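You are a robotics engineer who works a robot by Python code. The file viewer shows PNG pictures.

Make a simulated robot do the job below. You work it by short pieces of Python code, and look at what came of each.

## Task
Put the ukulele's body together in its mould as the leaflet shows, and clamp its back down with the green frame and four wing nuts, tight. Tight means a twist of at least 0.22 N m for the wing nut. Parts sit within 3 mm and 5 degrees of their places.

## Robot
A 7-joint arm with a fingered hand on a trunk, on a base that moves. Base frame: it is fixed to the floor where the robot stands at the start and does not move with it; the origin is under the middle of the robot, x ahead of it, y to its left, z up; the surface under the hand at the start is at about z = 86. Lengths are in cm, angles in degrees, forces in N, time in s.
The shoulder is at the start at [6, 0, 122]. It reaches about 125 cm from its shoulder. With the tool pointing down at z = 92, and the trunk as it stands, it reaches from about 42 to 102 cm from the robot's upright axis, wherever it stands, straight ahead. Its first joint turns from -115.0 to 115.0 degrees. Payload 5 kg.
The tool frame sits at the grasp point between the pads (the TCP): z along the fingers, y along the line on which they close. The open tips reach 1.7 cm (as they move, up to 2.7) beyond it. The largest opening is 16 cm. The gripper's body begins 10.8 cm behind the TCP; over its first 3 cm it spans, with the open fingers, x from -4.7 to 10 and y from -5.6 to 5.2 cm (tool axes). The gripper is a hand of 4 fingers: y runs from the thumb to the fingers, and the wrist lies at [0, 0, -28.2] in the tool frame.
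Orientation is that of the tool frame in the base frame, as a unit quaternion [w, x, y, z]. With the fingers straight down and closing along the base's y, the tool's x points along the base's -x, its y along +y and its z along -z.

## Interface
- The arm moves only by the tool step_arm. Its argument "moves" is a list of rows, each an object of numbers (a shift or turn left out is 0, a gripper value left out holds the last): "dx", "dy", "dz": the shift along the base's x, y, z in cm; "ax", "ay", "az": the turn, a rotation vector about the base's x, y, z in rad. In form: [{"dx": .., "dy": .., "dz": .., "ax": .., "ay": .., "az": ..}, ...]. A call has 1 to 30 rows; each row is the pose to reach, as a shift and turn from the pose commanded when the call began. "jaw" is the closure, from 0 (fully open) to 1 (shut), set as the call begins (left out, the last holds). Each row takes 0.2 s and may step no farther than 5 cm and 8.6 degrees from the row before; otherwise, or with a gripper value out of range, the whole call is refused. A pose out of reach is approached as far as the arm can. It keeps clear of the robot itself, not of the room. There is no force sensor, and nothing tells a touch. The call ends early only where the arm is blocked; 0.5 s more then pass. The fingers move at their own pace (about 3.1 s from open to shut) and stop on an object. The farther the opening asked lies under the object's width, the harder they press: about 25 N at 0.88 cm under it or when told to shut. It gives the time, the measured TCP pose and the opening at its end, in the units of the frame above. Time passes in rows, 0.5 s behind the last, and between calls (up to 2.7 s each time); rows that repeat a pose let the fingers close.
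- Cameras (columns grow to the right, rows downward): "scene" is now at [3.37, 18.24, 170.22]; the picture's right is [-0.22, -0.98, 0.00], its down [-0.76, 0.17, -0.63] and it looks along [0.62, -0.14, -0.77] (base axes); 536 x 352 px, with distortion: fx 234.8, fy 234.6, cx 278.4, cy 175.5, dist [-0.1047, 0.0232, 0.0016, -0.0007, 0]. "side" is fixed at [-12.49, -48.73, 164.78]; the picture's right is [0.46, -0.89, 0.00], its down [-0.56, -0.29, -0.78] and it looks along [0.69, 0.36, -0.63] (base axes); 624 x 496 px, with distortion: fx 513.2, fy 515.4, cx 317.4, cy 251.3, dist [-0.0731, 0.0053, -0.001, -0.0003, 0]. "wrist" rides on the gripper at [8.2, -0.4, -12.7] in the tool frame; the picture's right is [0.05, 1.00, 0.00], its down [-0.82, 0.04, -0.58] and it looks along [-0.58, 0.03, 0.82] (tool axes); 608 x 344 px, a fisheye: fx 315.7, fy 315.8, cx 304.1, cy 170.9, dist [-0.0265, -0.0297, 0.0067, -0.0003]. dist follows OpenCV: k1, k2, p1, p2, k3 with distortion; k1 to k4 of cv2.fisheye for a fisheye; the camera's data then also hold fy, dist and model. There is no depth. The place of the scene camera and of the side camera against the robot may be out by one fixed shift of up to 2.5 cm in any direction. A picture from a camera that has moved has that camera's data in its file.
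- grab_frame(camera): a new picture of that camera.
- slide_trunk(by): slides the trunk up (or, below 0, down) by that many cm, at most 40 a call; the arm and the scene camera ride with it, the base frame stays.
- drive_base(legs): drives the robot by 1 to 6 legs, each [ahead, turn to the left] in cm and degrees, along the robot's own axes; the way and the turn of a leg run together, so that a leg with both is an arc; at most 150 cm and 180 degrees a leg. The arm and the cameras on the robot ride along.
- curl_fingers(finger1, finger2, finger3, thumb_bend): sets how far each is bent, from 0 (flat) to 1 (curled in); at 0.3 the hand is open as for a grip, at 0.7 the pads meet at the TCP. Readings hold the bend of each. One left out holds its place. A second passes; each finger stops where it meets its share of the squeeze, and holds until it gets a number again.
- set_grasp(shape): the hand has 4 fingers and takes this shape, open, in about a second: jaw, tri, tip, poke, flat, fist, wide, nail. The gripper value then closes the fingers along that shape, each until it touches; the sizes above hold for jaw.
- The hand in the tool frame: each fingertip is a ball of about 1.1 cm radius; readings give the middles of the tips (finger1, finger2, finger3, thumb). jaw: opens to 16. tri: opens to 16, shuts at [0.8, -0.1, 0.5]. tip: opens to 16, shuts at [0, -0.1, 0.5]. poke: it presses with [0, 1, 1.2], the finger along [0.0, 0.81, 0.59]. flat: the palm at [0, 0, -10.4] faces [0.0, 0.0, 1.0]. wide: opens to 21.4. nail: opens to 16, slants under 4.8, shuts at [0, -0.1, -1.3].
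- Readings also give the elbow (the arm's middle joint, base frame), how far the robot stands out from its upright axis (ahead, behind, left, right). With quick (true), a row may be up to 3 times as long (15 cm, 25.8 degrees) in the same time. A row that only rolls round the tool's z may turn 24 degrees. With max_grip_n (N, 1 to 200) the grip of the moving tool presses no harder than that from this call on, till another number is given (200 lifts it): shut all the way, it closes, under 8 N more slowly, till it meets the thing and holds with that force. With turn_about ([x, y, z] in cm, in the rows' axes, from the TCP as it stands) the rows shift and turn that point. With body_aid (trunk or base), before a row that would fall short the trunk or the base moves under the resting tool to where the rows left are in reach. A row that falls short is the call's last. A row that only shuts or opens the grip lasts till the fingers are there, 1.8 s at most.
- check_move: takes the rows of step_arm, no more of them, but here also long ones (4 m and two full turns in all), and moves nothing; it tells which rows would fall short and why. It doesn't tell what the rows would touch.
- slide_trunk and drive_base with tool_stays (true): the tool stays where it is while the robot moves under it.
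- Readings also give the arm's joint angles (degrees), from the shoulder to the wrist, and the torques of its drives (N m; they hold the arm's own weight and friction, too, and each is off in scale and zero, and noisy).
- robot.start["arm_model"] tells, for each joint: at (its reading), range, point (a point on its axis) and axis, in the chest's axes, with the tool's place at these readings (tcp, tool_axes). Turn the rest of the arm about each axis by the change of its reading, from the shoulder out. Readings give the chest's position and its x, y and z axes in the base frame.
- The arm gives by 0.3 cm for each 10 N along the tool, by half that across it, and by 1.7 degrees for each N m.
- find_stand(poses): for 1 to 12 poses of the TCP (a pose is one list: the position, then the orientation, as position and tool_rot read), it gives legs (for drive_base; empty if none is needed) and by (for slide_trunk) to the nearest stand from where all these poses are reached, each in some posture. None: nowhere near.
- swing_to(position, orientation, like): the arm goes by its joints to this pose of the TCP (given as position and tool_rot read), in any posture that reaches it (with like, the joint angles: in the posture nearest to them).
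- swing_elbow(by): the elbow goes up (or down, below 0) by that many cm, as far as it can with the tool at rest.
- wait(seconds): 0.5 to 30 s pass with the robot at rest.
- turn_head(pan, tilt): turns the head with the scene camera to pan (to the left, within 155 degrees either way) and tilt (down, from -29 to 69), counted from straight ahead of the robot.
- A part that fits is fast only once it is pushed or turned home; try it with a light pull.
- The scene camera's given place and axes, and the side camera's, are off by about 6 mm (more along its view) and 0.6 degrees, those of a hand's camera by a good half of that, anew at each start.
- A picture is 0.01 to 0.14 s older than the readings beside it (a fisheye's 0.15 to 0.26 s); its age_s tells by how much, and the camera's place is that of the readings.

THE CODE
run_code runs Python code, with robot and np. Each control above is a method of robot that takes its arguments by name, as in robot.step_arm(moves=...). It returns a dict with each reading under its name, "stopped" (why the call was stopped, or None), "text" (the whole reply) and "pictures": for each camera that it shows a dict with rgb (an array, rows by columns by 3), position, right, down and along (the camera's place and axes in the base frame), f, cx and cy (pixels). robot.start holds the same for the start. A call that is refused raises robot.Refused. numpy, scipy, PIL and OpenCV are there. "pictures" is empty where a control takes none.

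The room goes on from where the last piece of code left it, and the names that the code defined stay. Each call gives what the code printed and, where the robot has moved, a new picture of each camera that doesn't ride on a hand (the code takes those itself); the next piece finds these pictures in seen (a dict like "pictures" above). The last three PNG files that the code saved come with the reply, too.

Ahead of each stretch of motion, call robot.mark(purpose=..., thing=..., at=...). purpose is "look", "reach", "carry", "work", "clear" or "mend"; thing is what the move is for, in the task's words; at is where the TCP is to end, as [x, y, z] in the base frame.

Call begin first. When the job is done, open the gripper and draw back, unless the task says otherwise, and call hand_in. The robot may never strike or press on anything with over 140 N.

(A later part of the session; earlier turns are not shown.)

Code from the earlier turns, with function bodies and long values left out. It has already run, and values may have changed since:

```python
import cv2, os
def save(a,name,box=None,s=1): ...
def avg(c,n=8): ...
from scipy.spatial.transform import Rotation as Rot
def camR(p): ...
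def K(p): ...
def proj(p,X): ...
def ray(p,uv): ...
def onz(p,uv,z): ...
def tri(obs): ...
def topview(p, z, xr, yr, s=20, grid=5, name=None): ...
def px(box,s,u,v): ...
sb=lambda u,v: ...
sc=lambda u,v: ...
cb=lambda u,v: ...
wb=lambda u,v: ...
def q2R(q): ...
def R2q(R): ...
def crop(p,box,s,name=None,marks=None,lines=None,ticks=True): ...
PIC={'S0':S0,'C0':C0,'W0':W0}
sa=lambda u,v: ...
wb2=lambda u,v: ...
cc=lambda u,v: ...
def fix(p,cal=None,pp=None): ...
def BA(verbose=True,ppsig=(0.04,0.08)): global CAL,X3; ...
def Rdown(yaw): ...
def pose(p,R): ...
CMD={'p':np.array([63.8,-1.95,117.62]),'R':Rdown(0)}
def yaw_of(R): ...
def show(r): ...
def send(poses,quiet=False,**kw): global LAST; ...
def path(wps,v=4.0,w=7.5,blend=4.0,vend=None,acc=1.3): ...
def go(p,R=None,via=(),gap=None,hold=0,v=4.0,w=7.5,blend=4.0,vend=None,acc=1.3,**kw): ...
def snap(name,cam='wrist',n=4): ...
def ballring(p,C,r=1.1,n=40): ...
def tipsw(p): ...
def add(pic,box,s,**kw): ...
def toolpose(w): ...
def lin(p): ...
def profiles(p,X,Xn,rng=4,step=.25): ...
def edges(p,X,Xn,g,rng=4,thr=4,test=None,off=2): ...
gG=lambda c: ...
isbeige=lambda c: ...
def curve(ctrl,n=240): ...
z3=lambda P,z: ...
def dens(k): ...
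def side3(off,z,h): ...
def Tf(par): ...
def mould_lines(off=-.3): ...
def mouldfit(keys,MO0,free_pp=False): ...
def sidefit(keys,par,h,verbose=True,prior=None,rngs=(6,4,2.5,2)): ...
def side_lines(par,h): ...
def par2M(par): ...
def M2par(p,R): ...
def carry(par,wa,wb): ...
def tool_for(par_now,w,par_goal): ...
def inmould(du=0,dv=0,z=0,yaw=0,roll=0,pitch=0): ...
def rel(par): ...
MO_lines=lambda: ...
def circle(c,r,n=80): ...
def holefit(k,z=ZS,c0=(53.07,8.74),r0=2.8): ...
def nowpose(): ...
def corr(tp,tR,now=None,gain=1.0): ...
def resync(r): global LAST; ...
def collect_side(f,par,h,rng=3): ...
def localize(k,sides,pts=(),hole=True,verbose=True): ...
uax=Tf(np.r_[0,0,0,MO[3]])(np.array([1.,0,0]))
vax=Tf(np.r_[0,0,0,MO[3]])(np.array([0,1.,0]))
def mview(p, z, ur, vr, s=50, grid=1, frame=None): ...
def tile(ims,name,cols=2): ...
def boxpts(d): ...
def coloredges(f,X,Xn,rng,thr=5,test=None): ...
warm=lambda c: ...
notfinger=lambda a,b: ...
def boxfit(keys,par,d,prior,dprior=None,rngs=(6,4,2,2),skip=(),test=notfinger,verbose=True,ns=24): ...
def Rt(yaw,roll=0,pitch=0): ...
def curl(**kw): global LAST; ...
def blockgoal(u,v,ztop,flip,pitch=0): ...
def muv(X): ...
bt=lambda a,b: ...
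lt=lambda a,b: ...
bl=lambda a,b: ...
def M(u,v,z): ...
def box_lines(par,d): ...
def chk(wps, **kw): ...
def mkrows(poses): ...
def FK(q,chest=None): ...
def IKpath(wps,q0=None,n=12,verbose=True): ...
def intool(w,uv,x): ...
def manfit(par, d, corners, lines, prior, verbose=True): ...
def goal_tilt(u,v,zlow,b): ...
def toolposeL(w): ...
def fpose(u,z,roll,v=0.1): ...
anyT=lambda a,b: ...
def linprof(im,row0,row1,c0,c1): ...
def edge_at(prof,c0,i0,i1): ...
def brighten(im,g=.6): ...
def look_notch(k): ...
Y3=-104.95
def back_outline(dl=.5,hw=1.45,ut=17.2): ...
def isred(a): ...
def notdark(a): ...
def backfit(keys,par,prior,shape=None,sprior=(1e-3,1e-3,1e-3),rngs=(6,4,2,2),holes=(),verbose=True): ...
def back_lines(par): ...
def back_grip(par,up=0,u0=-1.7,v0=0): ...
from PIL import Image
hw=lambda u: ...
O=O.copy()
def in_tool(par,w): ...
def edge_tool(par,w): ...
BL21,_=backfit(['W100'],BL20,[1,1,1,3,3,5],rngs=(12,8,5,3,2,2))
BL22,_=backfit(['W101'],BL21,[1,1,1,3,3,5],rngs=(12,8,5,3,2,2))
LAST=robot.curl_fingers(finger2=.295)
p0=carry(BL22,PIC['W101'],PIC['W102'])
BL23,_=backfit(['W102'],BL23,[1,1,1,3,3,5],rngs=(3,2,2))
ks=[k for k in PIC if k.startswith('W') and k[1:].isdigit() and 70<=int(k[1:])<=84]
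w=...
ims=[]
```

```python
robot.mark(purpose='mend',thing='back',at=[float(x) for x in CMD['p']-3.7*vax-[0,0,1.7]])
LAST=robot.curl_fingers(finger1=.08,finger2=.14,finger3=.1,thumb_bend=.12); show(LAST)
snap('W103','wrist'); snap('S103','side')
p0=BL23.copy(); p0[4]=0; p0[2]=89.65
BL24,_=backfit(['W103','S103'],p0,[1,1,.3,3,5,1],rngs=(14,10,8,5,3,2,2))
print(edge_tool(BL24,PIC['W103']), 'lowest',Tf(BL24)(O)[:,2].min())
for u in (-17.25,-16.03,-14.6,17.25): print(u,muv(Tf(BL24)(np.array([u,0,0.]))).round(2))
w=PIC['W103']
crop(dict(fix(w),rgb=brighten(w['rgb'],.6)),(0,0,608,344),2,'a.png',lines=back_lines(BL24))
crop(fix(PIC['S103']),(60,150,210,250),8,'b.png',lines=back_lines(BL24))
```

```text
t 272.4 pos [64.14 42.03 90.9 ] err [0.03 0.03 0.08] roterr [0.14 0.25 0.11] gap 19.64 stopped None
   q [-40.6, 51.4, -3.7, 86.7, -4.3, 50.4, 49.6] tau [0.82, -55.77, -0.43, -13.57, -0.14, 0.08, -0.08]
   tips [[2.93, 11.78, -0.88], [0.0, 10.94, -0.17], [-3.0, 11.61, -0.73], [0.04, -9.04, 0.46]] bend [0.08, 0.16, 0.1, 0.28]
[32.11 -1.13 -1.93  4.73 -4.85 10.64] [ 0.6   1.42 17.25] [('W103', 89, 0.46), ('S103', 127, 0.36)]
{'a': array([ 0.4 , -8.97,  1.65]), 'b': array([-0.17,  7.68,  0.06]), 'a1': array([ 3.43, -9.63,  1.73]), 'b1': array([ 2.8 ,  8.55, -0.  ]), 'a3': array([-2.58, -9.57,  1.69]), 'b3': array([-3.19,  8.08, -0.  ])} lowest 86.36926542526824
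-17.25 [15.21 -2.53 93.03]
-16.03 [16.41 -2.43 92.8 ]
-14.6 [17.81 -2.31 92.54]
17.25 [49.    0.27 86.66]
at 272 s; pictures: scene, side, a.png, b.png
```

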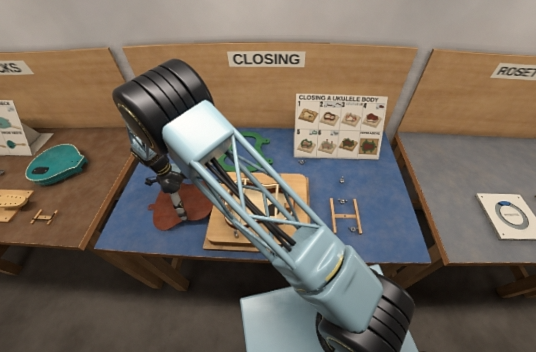

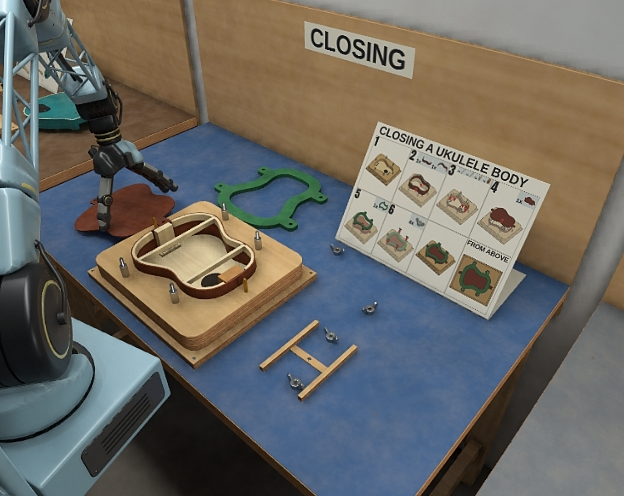

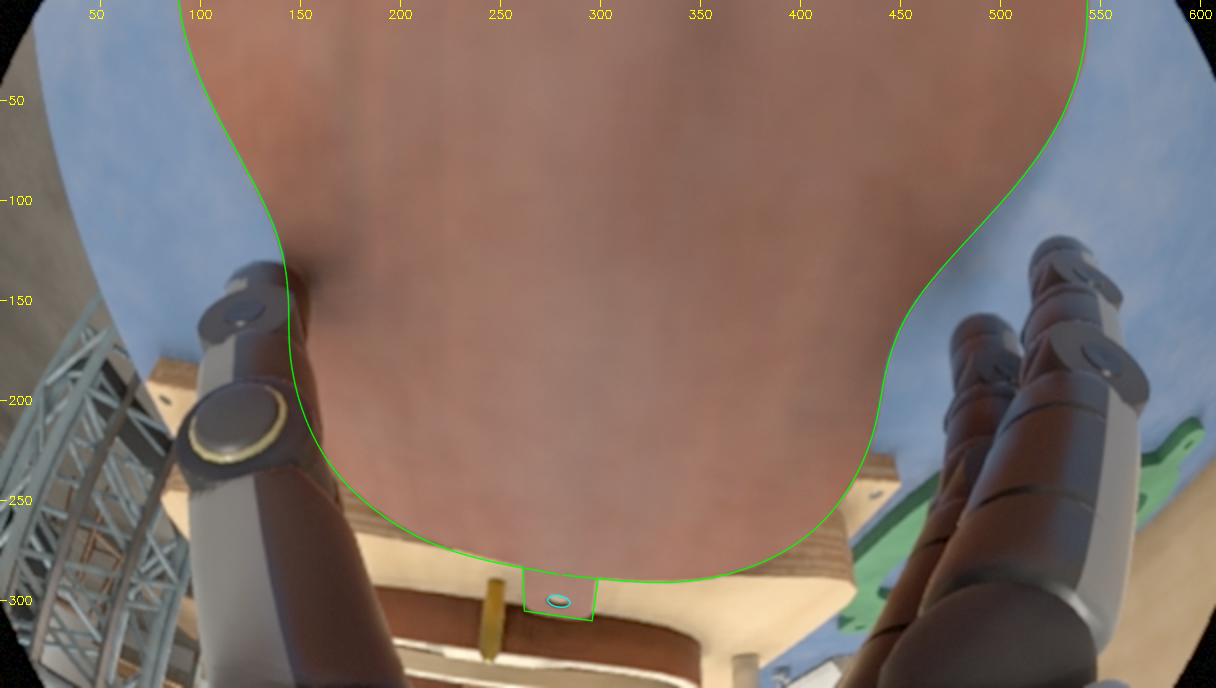

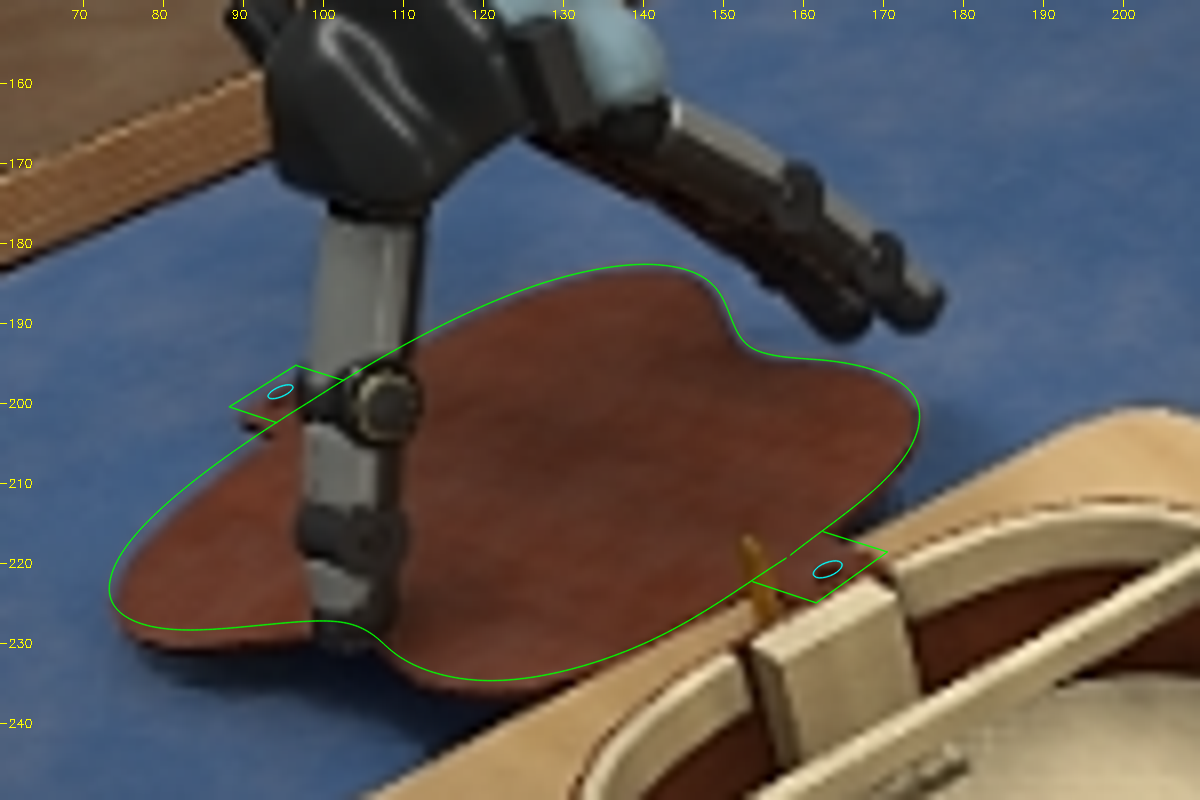

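```python
r=go(CMD['p']+CMD['R']@np.array([0,-.5,0]),None,v=.2,acc=.2,hold=3)
snap('W104','wrist'); snap('S104','side')
p0=BL24.copy(); p0[4]=0; p0[2]=89.65
BL25,_=backfit(['W104','S104'],p0,[1,1,.3,3,5,1],rngs=(14,10,8,5,3,2,2))
print(edge_tool(BL25,PIC['W104']), 'lowest',Tf(BL25)(O)[:,2].min())
for u in (-17.25,-16.03,-14.6,17.25): print(u,muv(Tf(BL25)(np.array([u,0,0.]))).round(2))
w=PIC['W104']
crop(dict(fix(w),rgb=brighten(w['rgb'],.6)),(0,0,608,344),2,'a.png',lines=back_lines(BL25))
```

```text
t 273.9 pos [63.72 42.17 90.83] err [0.11 0.09 0.01] roterr [0.14 0.25 0.11] gap 19.66 stopped None
   q [-40.9, 51.1, -3.7, 87.3, -4.3, 50.1, 49.9] tau [0.46, -53.79, -0.81, -13.34, -0.25, 0.19, -0.05]
   tips [[2.93, 11.78, -0.88], [0.03, 10.96, -0.32], [-3.0, 11.61, -0.73], [0.04, -9.04, 0.46]] bend [0.08, 0.14, 0.1, 0.29]
[32.1  -1.21 -1.92  4.86 -3.99 10.63] [ 0.6   1.42 17.25] [('W104', 89, 0.53), ('S104', 130, 0.48)]
{'a': array([ 0.34, -8.49,  1.61]), 'b': array([-0.2 ,  8.18,  0.23]), 'a1': array([ 3.36, -9.16,  1.69]), 'b1': array([2.77, 9.04, 0.17]), 'a3': array([-2.64, -9.09,  1.65]), 'b3': array([-3.22,  8.58,  0.18])} lowest 86.39301667276887
-17.25 [15.21 -2.64 93.04]
-16.03 [16.4  -2.54 92.81]
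-14.6 [17.8  -2.42 92.55]
17.25 [48.99  0.23 86.67]
at 274 s; pictures: scene, side, a.png
```

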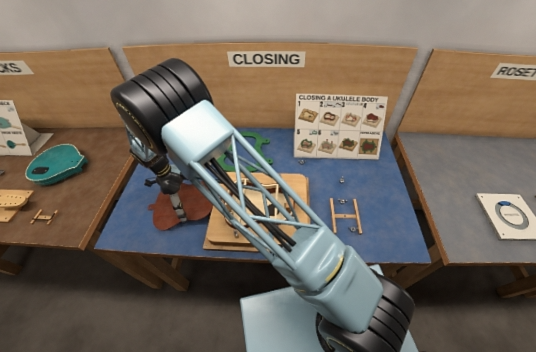

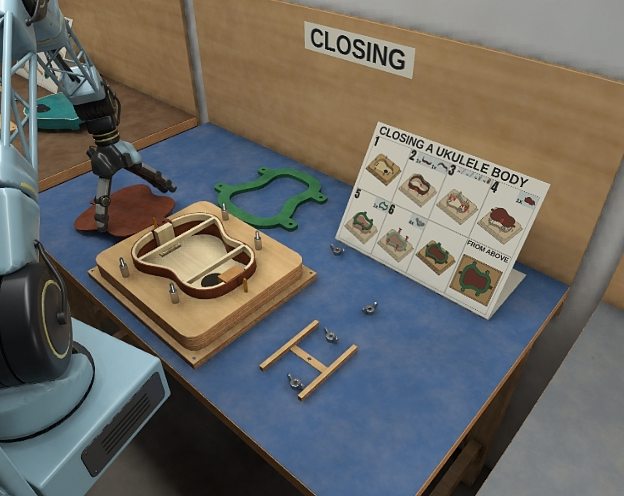

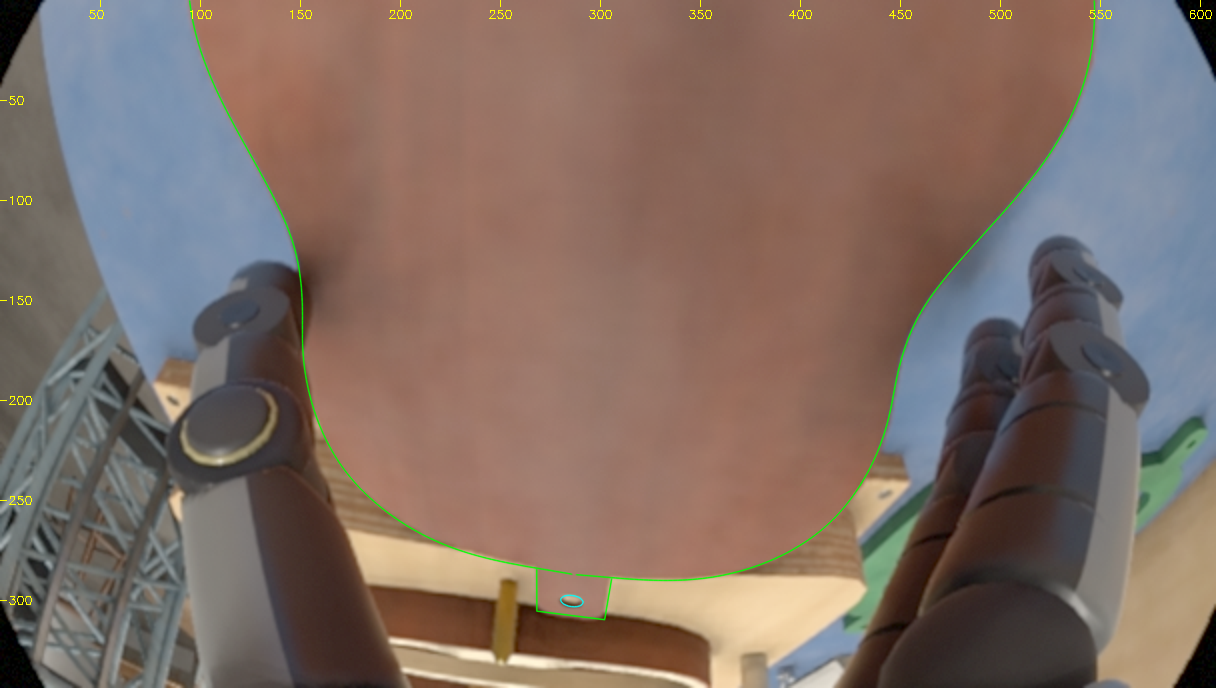

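```python
p1=CMD['p']+CMD['R']@np.array([0,-1.15,0]); p2=p1+CMD['R']@np.array([0,0,1.55]); R0=CMD['R'].copy()
piv=Tf(BL25)(np.array([17.0,0,0.]))
def swing(p,R,piv,a):
    Q=Rot.from_euler('z',a,degrees=True).as_matrix(); return piv+Q@(p-piv),Q@R
wps=[(p1,R0),(p2,R0)]+[swing(p2,R0,piv,a) for a in (4,8,11.6)]
print(muv(wps[-1][0])); 
r=go(*wps[-1],via=wps[:-1],v=.8,w=3,blend=.3,acc=.4,hold=2)
snap('W105','wrist'); snap('S105','side')
p0=BL25.copy(); p0[4]=2; p0[:3]=swing(p0[:3],R0,piv,11)[0]; p0[3]+=11; p0[2]-=.1
BL26,_=backfit(['W105','S105'],p0,[1,1,.3,3,5,1],rngs=(14,10,8,5,3,2,2))
print(edge_tool(BL26,PIC['W105']), 'lowest',Tf(BL26)(O)[:,2].min())
for u in (-17.25,-16.03,-14.6,17.25): print(u,muv(Tf(BL26)(np.array([u,0,0.]))).round(2))
w=PIC['W105']
crop(dict(fix(w),rgb=brighten(w['rgb'],.6)),(0,0,608,344),2,'a.png',lines=back_lines(BL26))
crop(fix(PIC['S105']),(60,150,210,250),8,'b.png',lines=back_lines(BL26))
```

```text
[30.05 -4.34 89.32]
t 276.9 pos [66.21 41.39 89.31] err [-0.06 -0.1  -0.01] roterr [-0.16 -0.1  -0.14] gap 21.26 stopped None
   q [-39.1, 53.1, -2.4, 85.4, -8.3, 48.8, 40.7] tau [0.59, -56.12, -0.76, -12.13, -0.17, -0.01, 0.09]
   tips [[2.93, 11.78, -0.88], [-0.01, 11.02, -0.4], [-3.0, 11.61, -0.73], [-0.06, -10.79, -0.46]] bend [0.08, 0.15, 0.1, 0.13]
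[32.34 -3.08 -2.15 11.49 -0.85 10.48] [ 0.6   1.42 17.25] [('W105', 91, 0.49), ('S105', 81, 0.41)]
{'a': array([ 1.15, -8.89, -0.52]), 'b': array([-0.72,  7.74, -0.67]), 'a1': array([ 4.22, -9.32, -0.52]), 'b1': array([ 2.18,  8.84, -0.69]), 'a3': array([-1.77, -9.73, -0.5 ]), 'b3': array([-3.76,  7.91, -0.66])} lowest 86.22827495327738
-17.25 [15.72 -6.45 92.76]
-16.03 [16.9  -6.22 92.53]
-14.6 [18.27 -5.94 92.27]
17.25 [48.97  0.3  86.48]
at 277 s; pictures: scene, side, a.png, b.png
```

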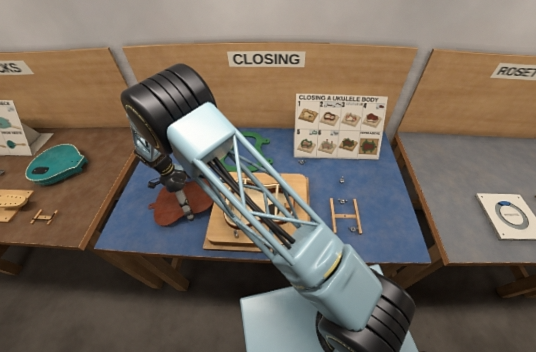

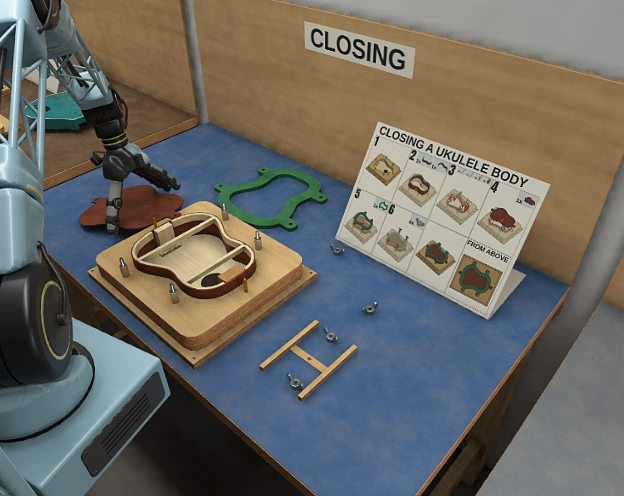

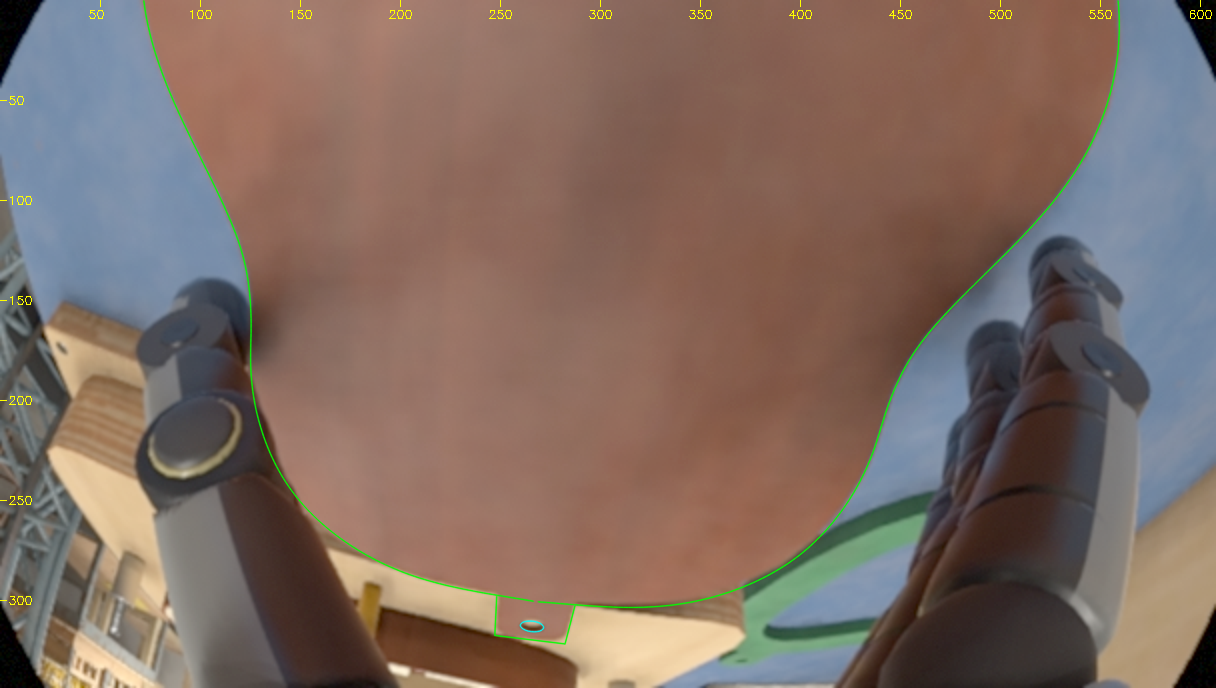

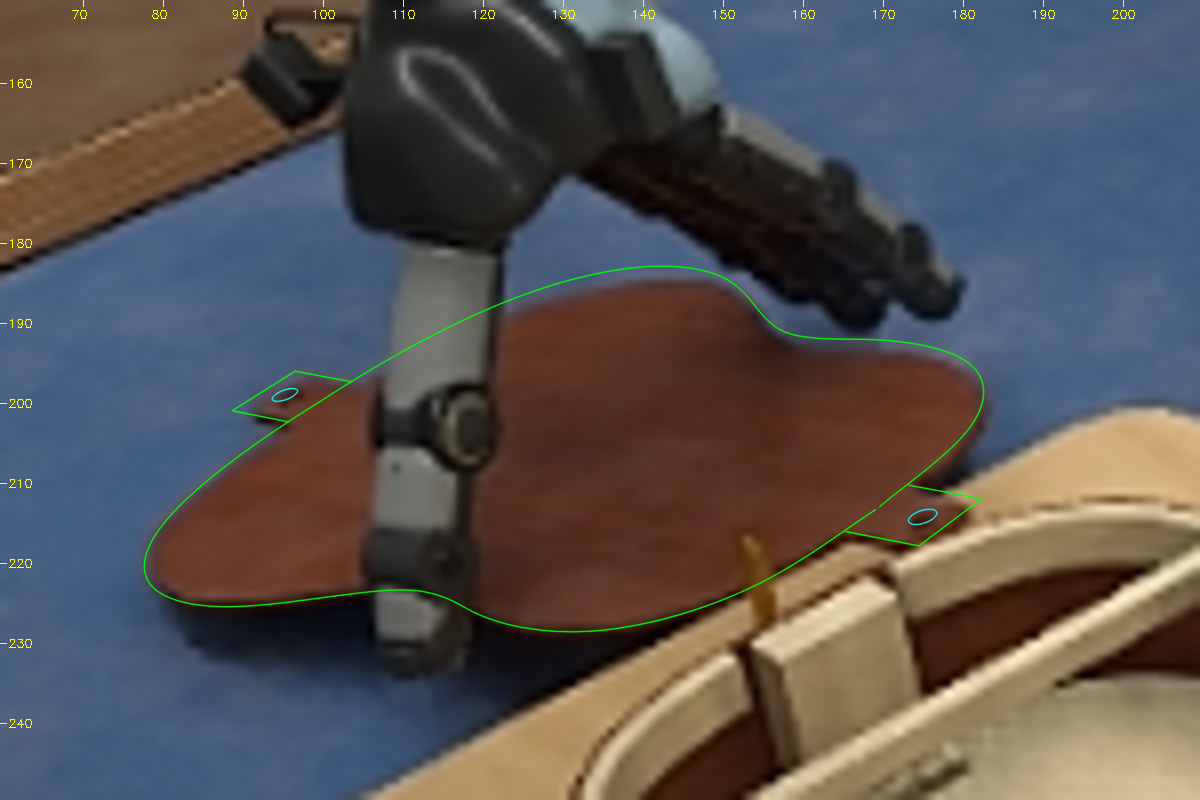

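```python
p2=CMD['p'].copy(); R0=CMD['R'].copy()
p3=p2+R0@np.array([0,1.5,0])
r=go(p3,R0,v=.6,acc=.4)
yawp=-104.95+16
p4=p3+R0@np.array([0,-.5,-3.5])-2.0*uax
robot.mark(purpose='reach',thing='back',at=[float(x) for x in M(17.5,-8.7,91.7)])
r=go(p4+[0,0,1.0],Rt(yawp,0,-8),via=[(p3+R0@np.array([0,-.5,-1.2]),R0)],v=2,blend=.6,hold=1,max_grip_n=20)
LAST=robot.set_grasp(shape='nail'); show(LAST)
snap('W106','wrist'); snap('S106','side')
p0=BL26.copy(); p0[4]=3; p0[:3]=swing(p0[:3],R0,piv,4.5)[0]; p0[3]+=4.5
BL27,_=backfit(['W106','S106'],p0,[1,1,.3,3,5,1],rngs=(14,10,8,5,3,2,2))
for u in (-17.25,-16.03,-14.6,17.25): print(u,muv(Tf(BL27)(np.array([u,0,0.]))).round(2))
w=PIC['W106']
crop(dict(fix(w),rgb=brighten(w['rgb'],.6)),(0,0,608,344),3,'a.png',lines=back_lines(BL27))
crop(fix(PIC['S106']),(60,150,210,250),8,'b.png',lines=back_lines(BL27))
print(CMD['R'].round(2))
```

```text
t 278.2 pos [67.82 41.61 89.39] err [0.05 0.03 0.1 ] roterr [-0.18  0.06 -0.24] gap 21.18 stopped None
   q [-38.3, 54.2, -2.3, 82.8, -8.3, 50.2, 39.8] tau [0.07, -56.72, 0.26, -12.76, -0.27, 0.05, 0.05]
   tips [[2.93, 11.78, -0.88], [-0.01, 11.02, -0.4], [-3.0, 11.61, -0.73], [-0.03, -10.74, -0.42]] bend [0.08, 0.15, 0.1, 0.1]
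t 279.5 pos [66.74 40.23 93.77] err [-0.03 -0.02  0.03] roterr [-0.27  0.24  0.15] gap 21.28 stopped None
   q [-37.1, 48.4, -1.9, 87.9, -7.0, 48.9, 39.7] tau [-0.45, -53.56, -0.13, -13.69, -0.24, 0.0, 0.02]
   tips [[2.93, 11.78, -0.88], [-0.01, 11.02, -0.4], [-3.0, 11.61, -0.73], [-0.01, -10.77, -0.47]] bend [0.08, 0.15, 0.1, 0.13]
t 280.4 pos [66.75 40.24 93.75] err [-0.02 -0.01  0.01] roterr [-0.27  0.24  0.15] gap 15.96 stopped None
   q [-37.2, 48.4, -1.9, 87.8, -7.0, 48.9, 39.8] tau [0.18, -53.53, 0.05, -12.56, -0.21, 0.0, -0.02]
   tips [[2.95, 12.48, -1.53], [-0.01, 9.07, 0.56], [-3.01, 12.47, -1.4], [0.07, -9.4, 0.44]] bend [0.01, 0.3, 0.02, 0.27]
[32.78 -4.38 -2.28 13.62  2.84 10.37] [ 0.6   1.42 17.25] [('W106', 107, 0.55), ('S106', 132, 0.35)]
-17.25 [16.29 -8.37 92.6 ]
-16.03 [17.46 -8.09 92.38]
-14.6 [18.82 -7.76 92.12]
17.25 [49.27 -0.38 86.39]
[[-0.02  1.    0.  ]
 [ 0.99  0.02 -0.14]
 [-0.14  0.   -0.99]]
at 280 s; pictures: scene, side, a.png, b.png
```

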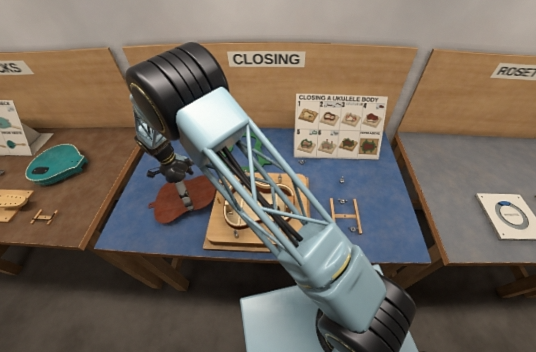

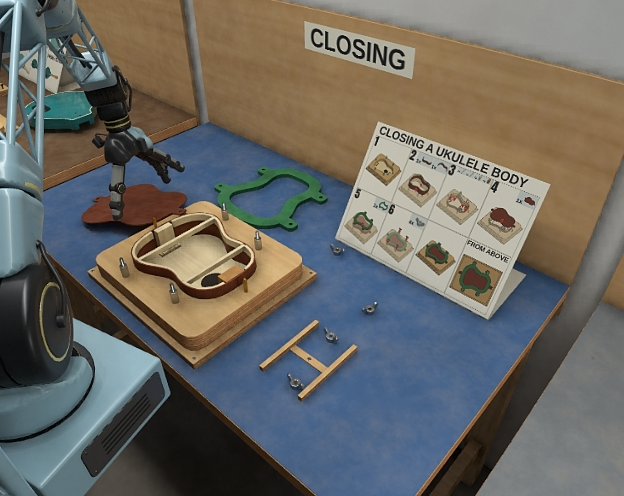

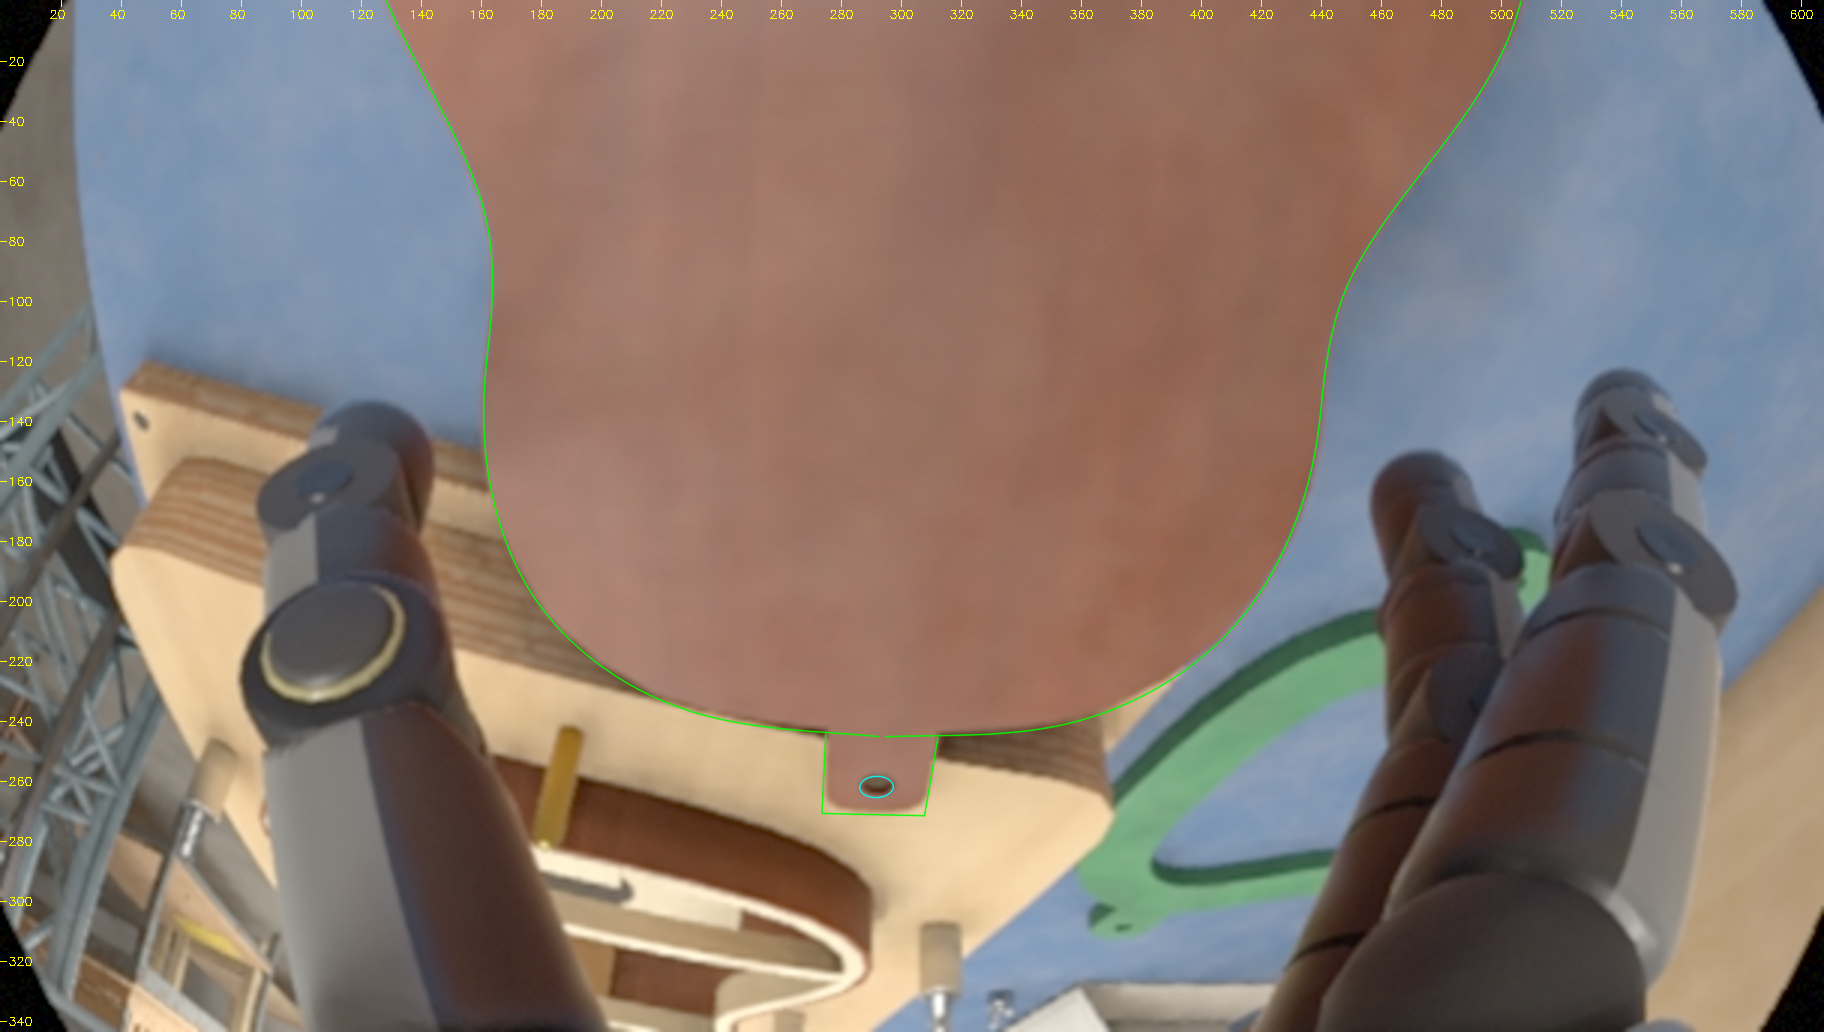

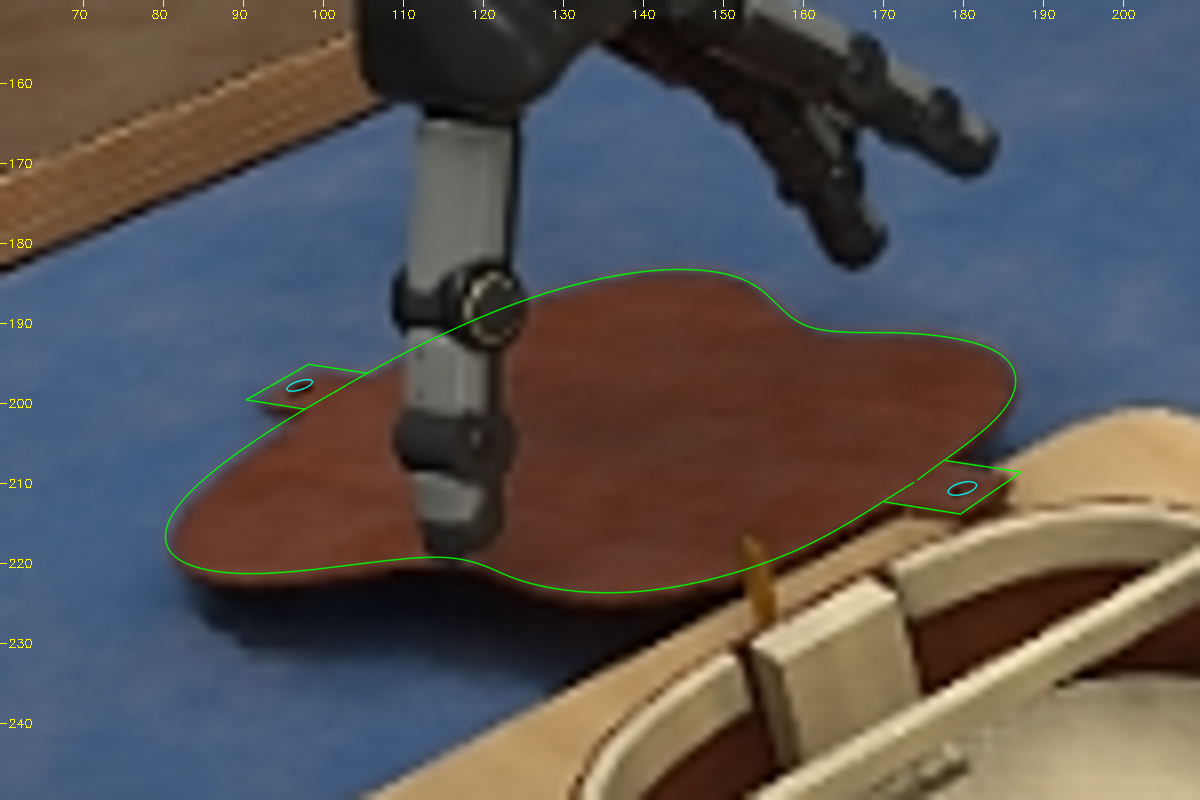

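```python
w=PIC['W80']; tD=intool(w,(177,164),1.2); tI=intool(w,(102,224),1.5); print(tD,tI)
tD[0]=0; tI[0]=0; tT=np.array([0,-3.4,-1.4])
def tabgrip(par,up=0,u0=-16.0,pitch=-6,zt=None):
    c=Tf(par)(np.array([u0,0,0.])); R=Rt(par[3]-180,0,pitch); p=c.copy(); p[2]=(91.65 if zt is None else zt)+up
    return p,R
pg,Rg=tabgrip(BL27); print(muv(pg))
def segd(a,b,c,d):
    t=np.linspace(0,1,41)[:,None]; A=a+(b-a)*t; B=c+(d-c)*t; return np.linalg.norm(A[:,None]-B[None],axis=2).min()
pinA,pinB=M(16.06,.07,91.77),M(16.06,.07,95.1)
for up in (0,1,2,3,4):
    q=[pg+[0,0,up]+Rg@x for x in (tT,tD,tI)]
    print(up,round(min(segd(q[0],q[1],pinA,pinB),segd(q[1],q[2],pinA,pinB))-1.35-.3,2),[muv(x).round(1).tolist() for x in q])
print(chk([(pg+[0,0,6],Rg),(pg,Rg),(M(15,0,99.3),Rt(Y3,0,-10)),(M(-16,0,99.3),Rt(Y3,0,-3)),(M(-16,0,94),Rt(Y3,0,0))]))
```

```text
[ 1.2  -5.33 -2.16] [ 1.5  -6.87 -6.34]
[17.48 -8.08 91.65]
0 0.65 [[16.8, -4.7, 93.0], [16.4, -2.8, 93.8], [16.5, -1.2, 98.0]]
1 1.0 [[16.8, -4.7, 94.0], [16.4, -2.8, 94.8], [16.5, -1.2, 99.0]]
2 1.35 [[16.8, -4.7, 95.0], [16.4, -2.8, 95.8], [16.5, -1.2, 100.0]]
3 1.75 [[16.8, -4.7, 96.0], [16.4, -2.8, 96.8], [16.5, -1.2, 101.0]]
4 2.34 [[16.8, -4.7, 97.0], [16.4, -2.8, 97.8], [16.5, -1.2, 102.0]]
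5 every row is in reach
fingertips at the last pose, as now bent (base frame): [[63.1, -2.2, 95.5], [59.0, -4.2, 93.4], [61.4, -8.0, 95.4], [41.1, 0.6, 93.6]]
{'stopped': None, 'text': 'every row is in reach\nfingertips at the last pose, as now bent (base frame): [[63.1, -2.2, 95.5], [59.0, -4.2, 93.4], [61.4, -8.0, 95.4], [41.1, 0.6, 93.6]]', 'every row is in reach': '', 'fingertips at the last pose, as now bent (base frame)': [[63.1, -2.2, 95.5], [59.0, -4.2, 93.4], [61.4, -8.0, 95.4], [41.1, 0.6, 93.6]], 'pictures': {}}
at 280 s; pictures: scene, side
```

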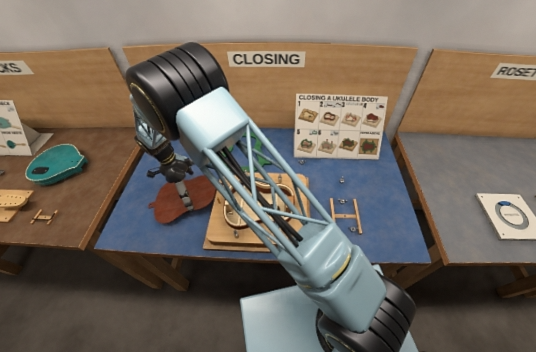

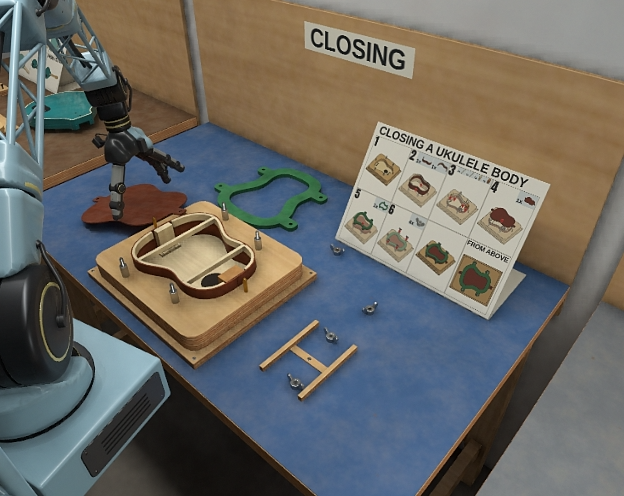

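```python
r=go(pg+[0,0,2.6],Rg,via=[(CMD['p']+[0,0,3.2]-2*uax,CMD['R']),(pg+[0,0,6.0]+1.0*uax,Rg)],v=1.25,blend=1.6,gap=4.2,hold=2)
snap('W107','wrist')
BL28,_=backfit(['W107'],BL27,[.5,.5,.15,1,1,.5],rngs=(8,5,3,2,2))
print(muv(Tf(BL28)(np.array([-16.03,0,0.]))))
w=PIC['W107']
crop(dict(fix(w),rgb=brighten(w['rgb'],.6)),(0,0,608,344),3,'a.png',lines=back_lines(BL28),marks=[M(16.06,.07,95.35),M(16.06,.07,91.77)])
```

```text
t 284.0 pos [66.71 28.44 94.28] err [0.07 0.06 0.03] roterr [-0.08  0.01 -0.13] gap 3.99 stopped None
   q [-28.8, 42.3, -2.3, 100.1, -5.8, 40.7, 33.3] tau [-0.27, -49.13, -0.65, -12.8, -0.27, -0.09, 0.04]
   tips [[2.99, 12.31, -1.22], [0.03, 3.14, -1.07], [-2.94, 12.4, -1.48], [0.05, -3.33, -1.44]] bend [0.02, 0.64, 0.02, 0.5]
[32.63 -4.07 -2.19 16.67  2.29  9.56] [ 0.6   1.42 17.25] [('W107', 27, 0.58)]
[17.49 -8.6  92.24]
at 284 s; pictures: scene, side, a.png
```

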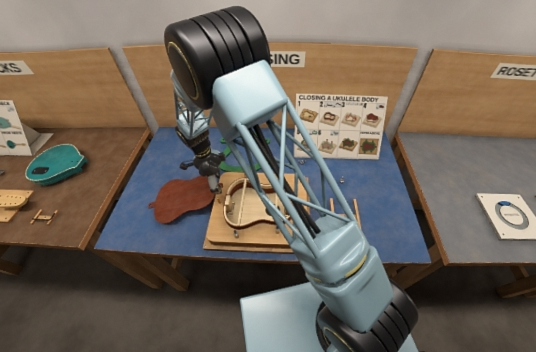

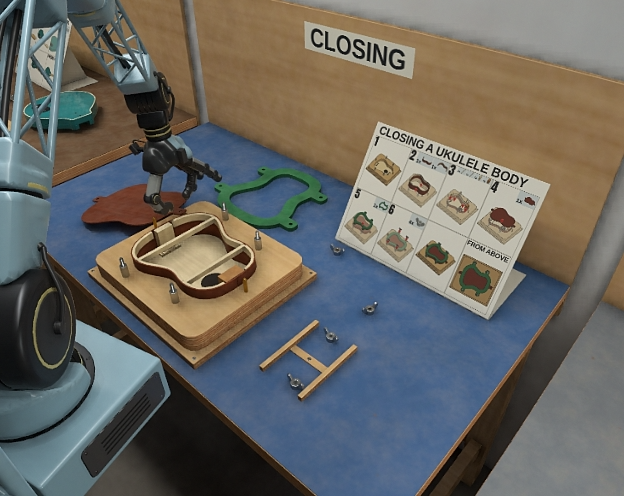

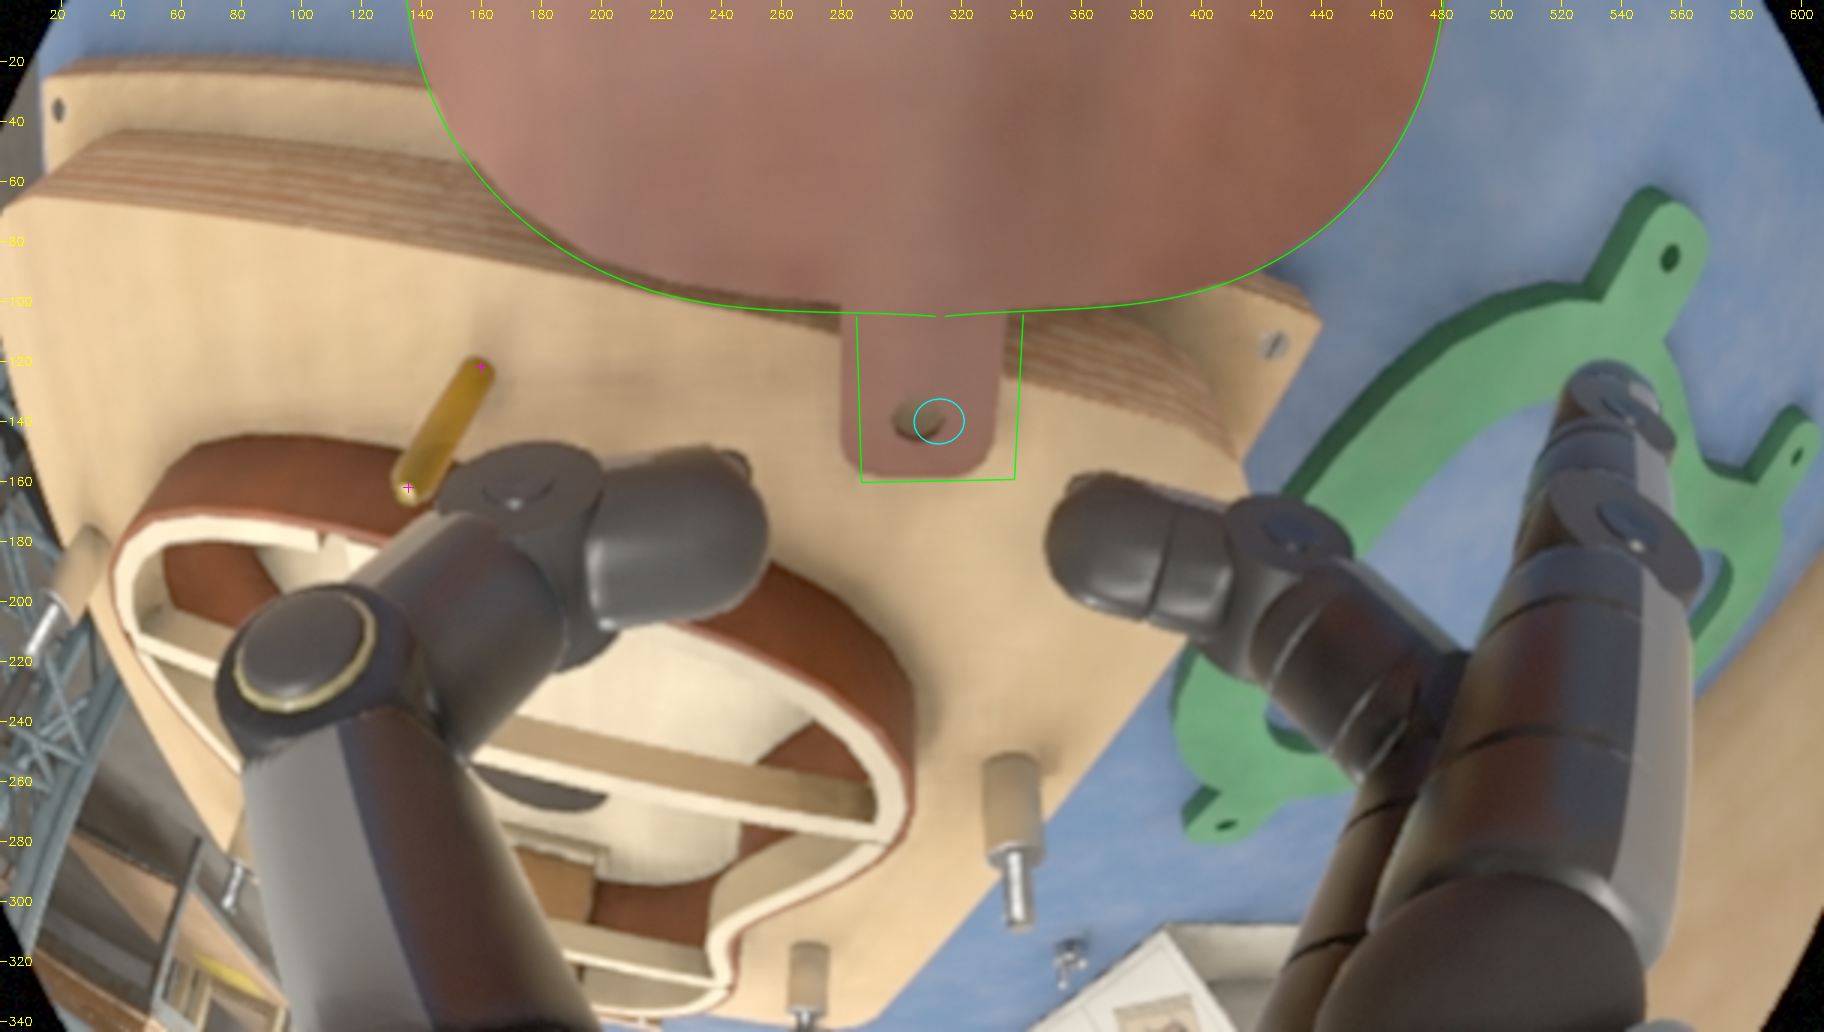

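```python
w=PIC['W107']; f=fix(w); tp,tR=toolpose(w)
H=np.ravel(onz(f,np.array([305.5,139.]),92.2)); print(muv(H), 'tool',muv(tp),'cmd',muv(CMD['p']))
BL28,_=backfit(['W107'],BL27,[.5,.5,.15,.7,.7,.3],rngs=(4,3,2,2),holes=[('W107',-16.03,(305.5,139))])
print(muv(Tf(BL28)(np.array([-16.03,0,0.]))))
for k in ('W77','W78','W79'):
    crop(dict(fix(PIC[k]),rgb=brighten(PIC[k]['rgb'],.6)),(230,110,370,220),5,k+'.png')
Image.fromarray(np.hstack([np.array(Image.open(k+'.png')) for k in ('W77','W79')])).save('a.png')
def tool_plane(w,uv,z):
    f=fix(w); tp,tR=toolpose(w); d=tR.T@np.ravel(ray(f,np.array(uv,float))); o=tR.T@(f['position']-tp); return o+d*(z-o[2])/d[2]
print(tool_plane(PIC['W77'],(298,184),-.35),tool_plane(PIC['W79'],(299,182),-.35))
```

```text
[17.42 -8.23 92.2 ] tool [17.43 -8.01 94.35] cmd [17.48 -8.08 94.25]
[32.88 -4.43 -2.27 13.78  2.69 10.38] [ 0.6   1.42 17.25] [('W107', 20, 0.34)]
[17.56 -8.19 92.39]
[-0.95 -0.11 -0.35] [-0.83 -0.07 -0.35]
at 284 s; pictures: W78.png, W79.png, a.png
```

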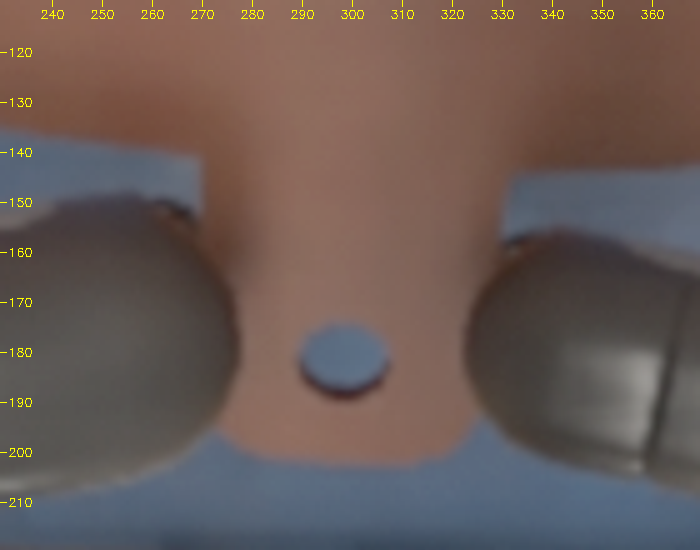

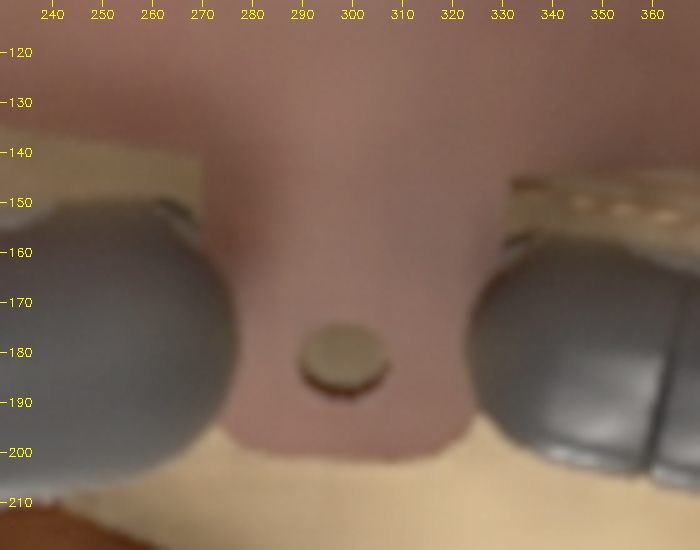

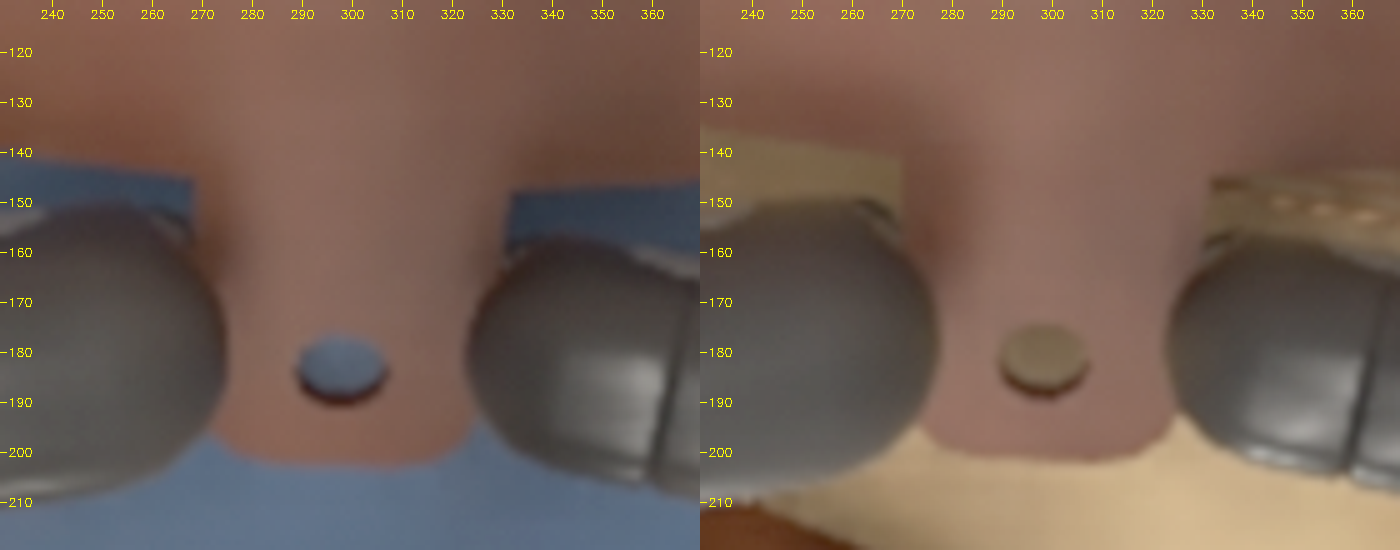

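```python
Rg=Rt(-104.95+13.6,1,-7)
ax=np.array([Rg[0,0],Rg[1,0],0]); ax/=np.linalg.norm(ax)
pg=H+0.6*ax+(CMD['p']-tp)*.5+0.08*Rg[:,1]; pg[2]=91.6
print(muv(pg))
r=go(pg,Rg,via=[(pg+[0,0,1.3],Rg)],v=1.0,blend=.5,vend=.25,hold=1)
snap('W108','wrist')
w=PIC['W108']
crop(dict(fix(w),rgb=brighten(w['rgb'],.6)),(100,80,450,260),5,'a.png')
```

```text
[18.05 -8.2  91.6 ]
t 285.4 pos [67.01 28.88 91.68] err [ 0.11 -0.02  0.08] roterr [ 0.34  0.04 -0.18] gap 4.07 stopped None
   q [-29.2, 45.3, -2.4, 98.2, -5.8, 40.8, 33.7] tau [-0.12, -48.87, -0.12, -10.52, -0.02, 0.01, -0.05]
   tips [[2.98, 12.47, -1.51], [-0.02, 3.13, -1.18], [-2.94, 12.4, -1.48], [0.05, -3.33, -1.44]] bend [0.01, 0.64, 0.02, 0.5]
at 285 s; pictures: scene, side, a.png
```

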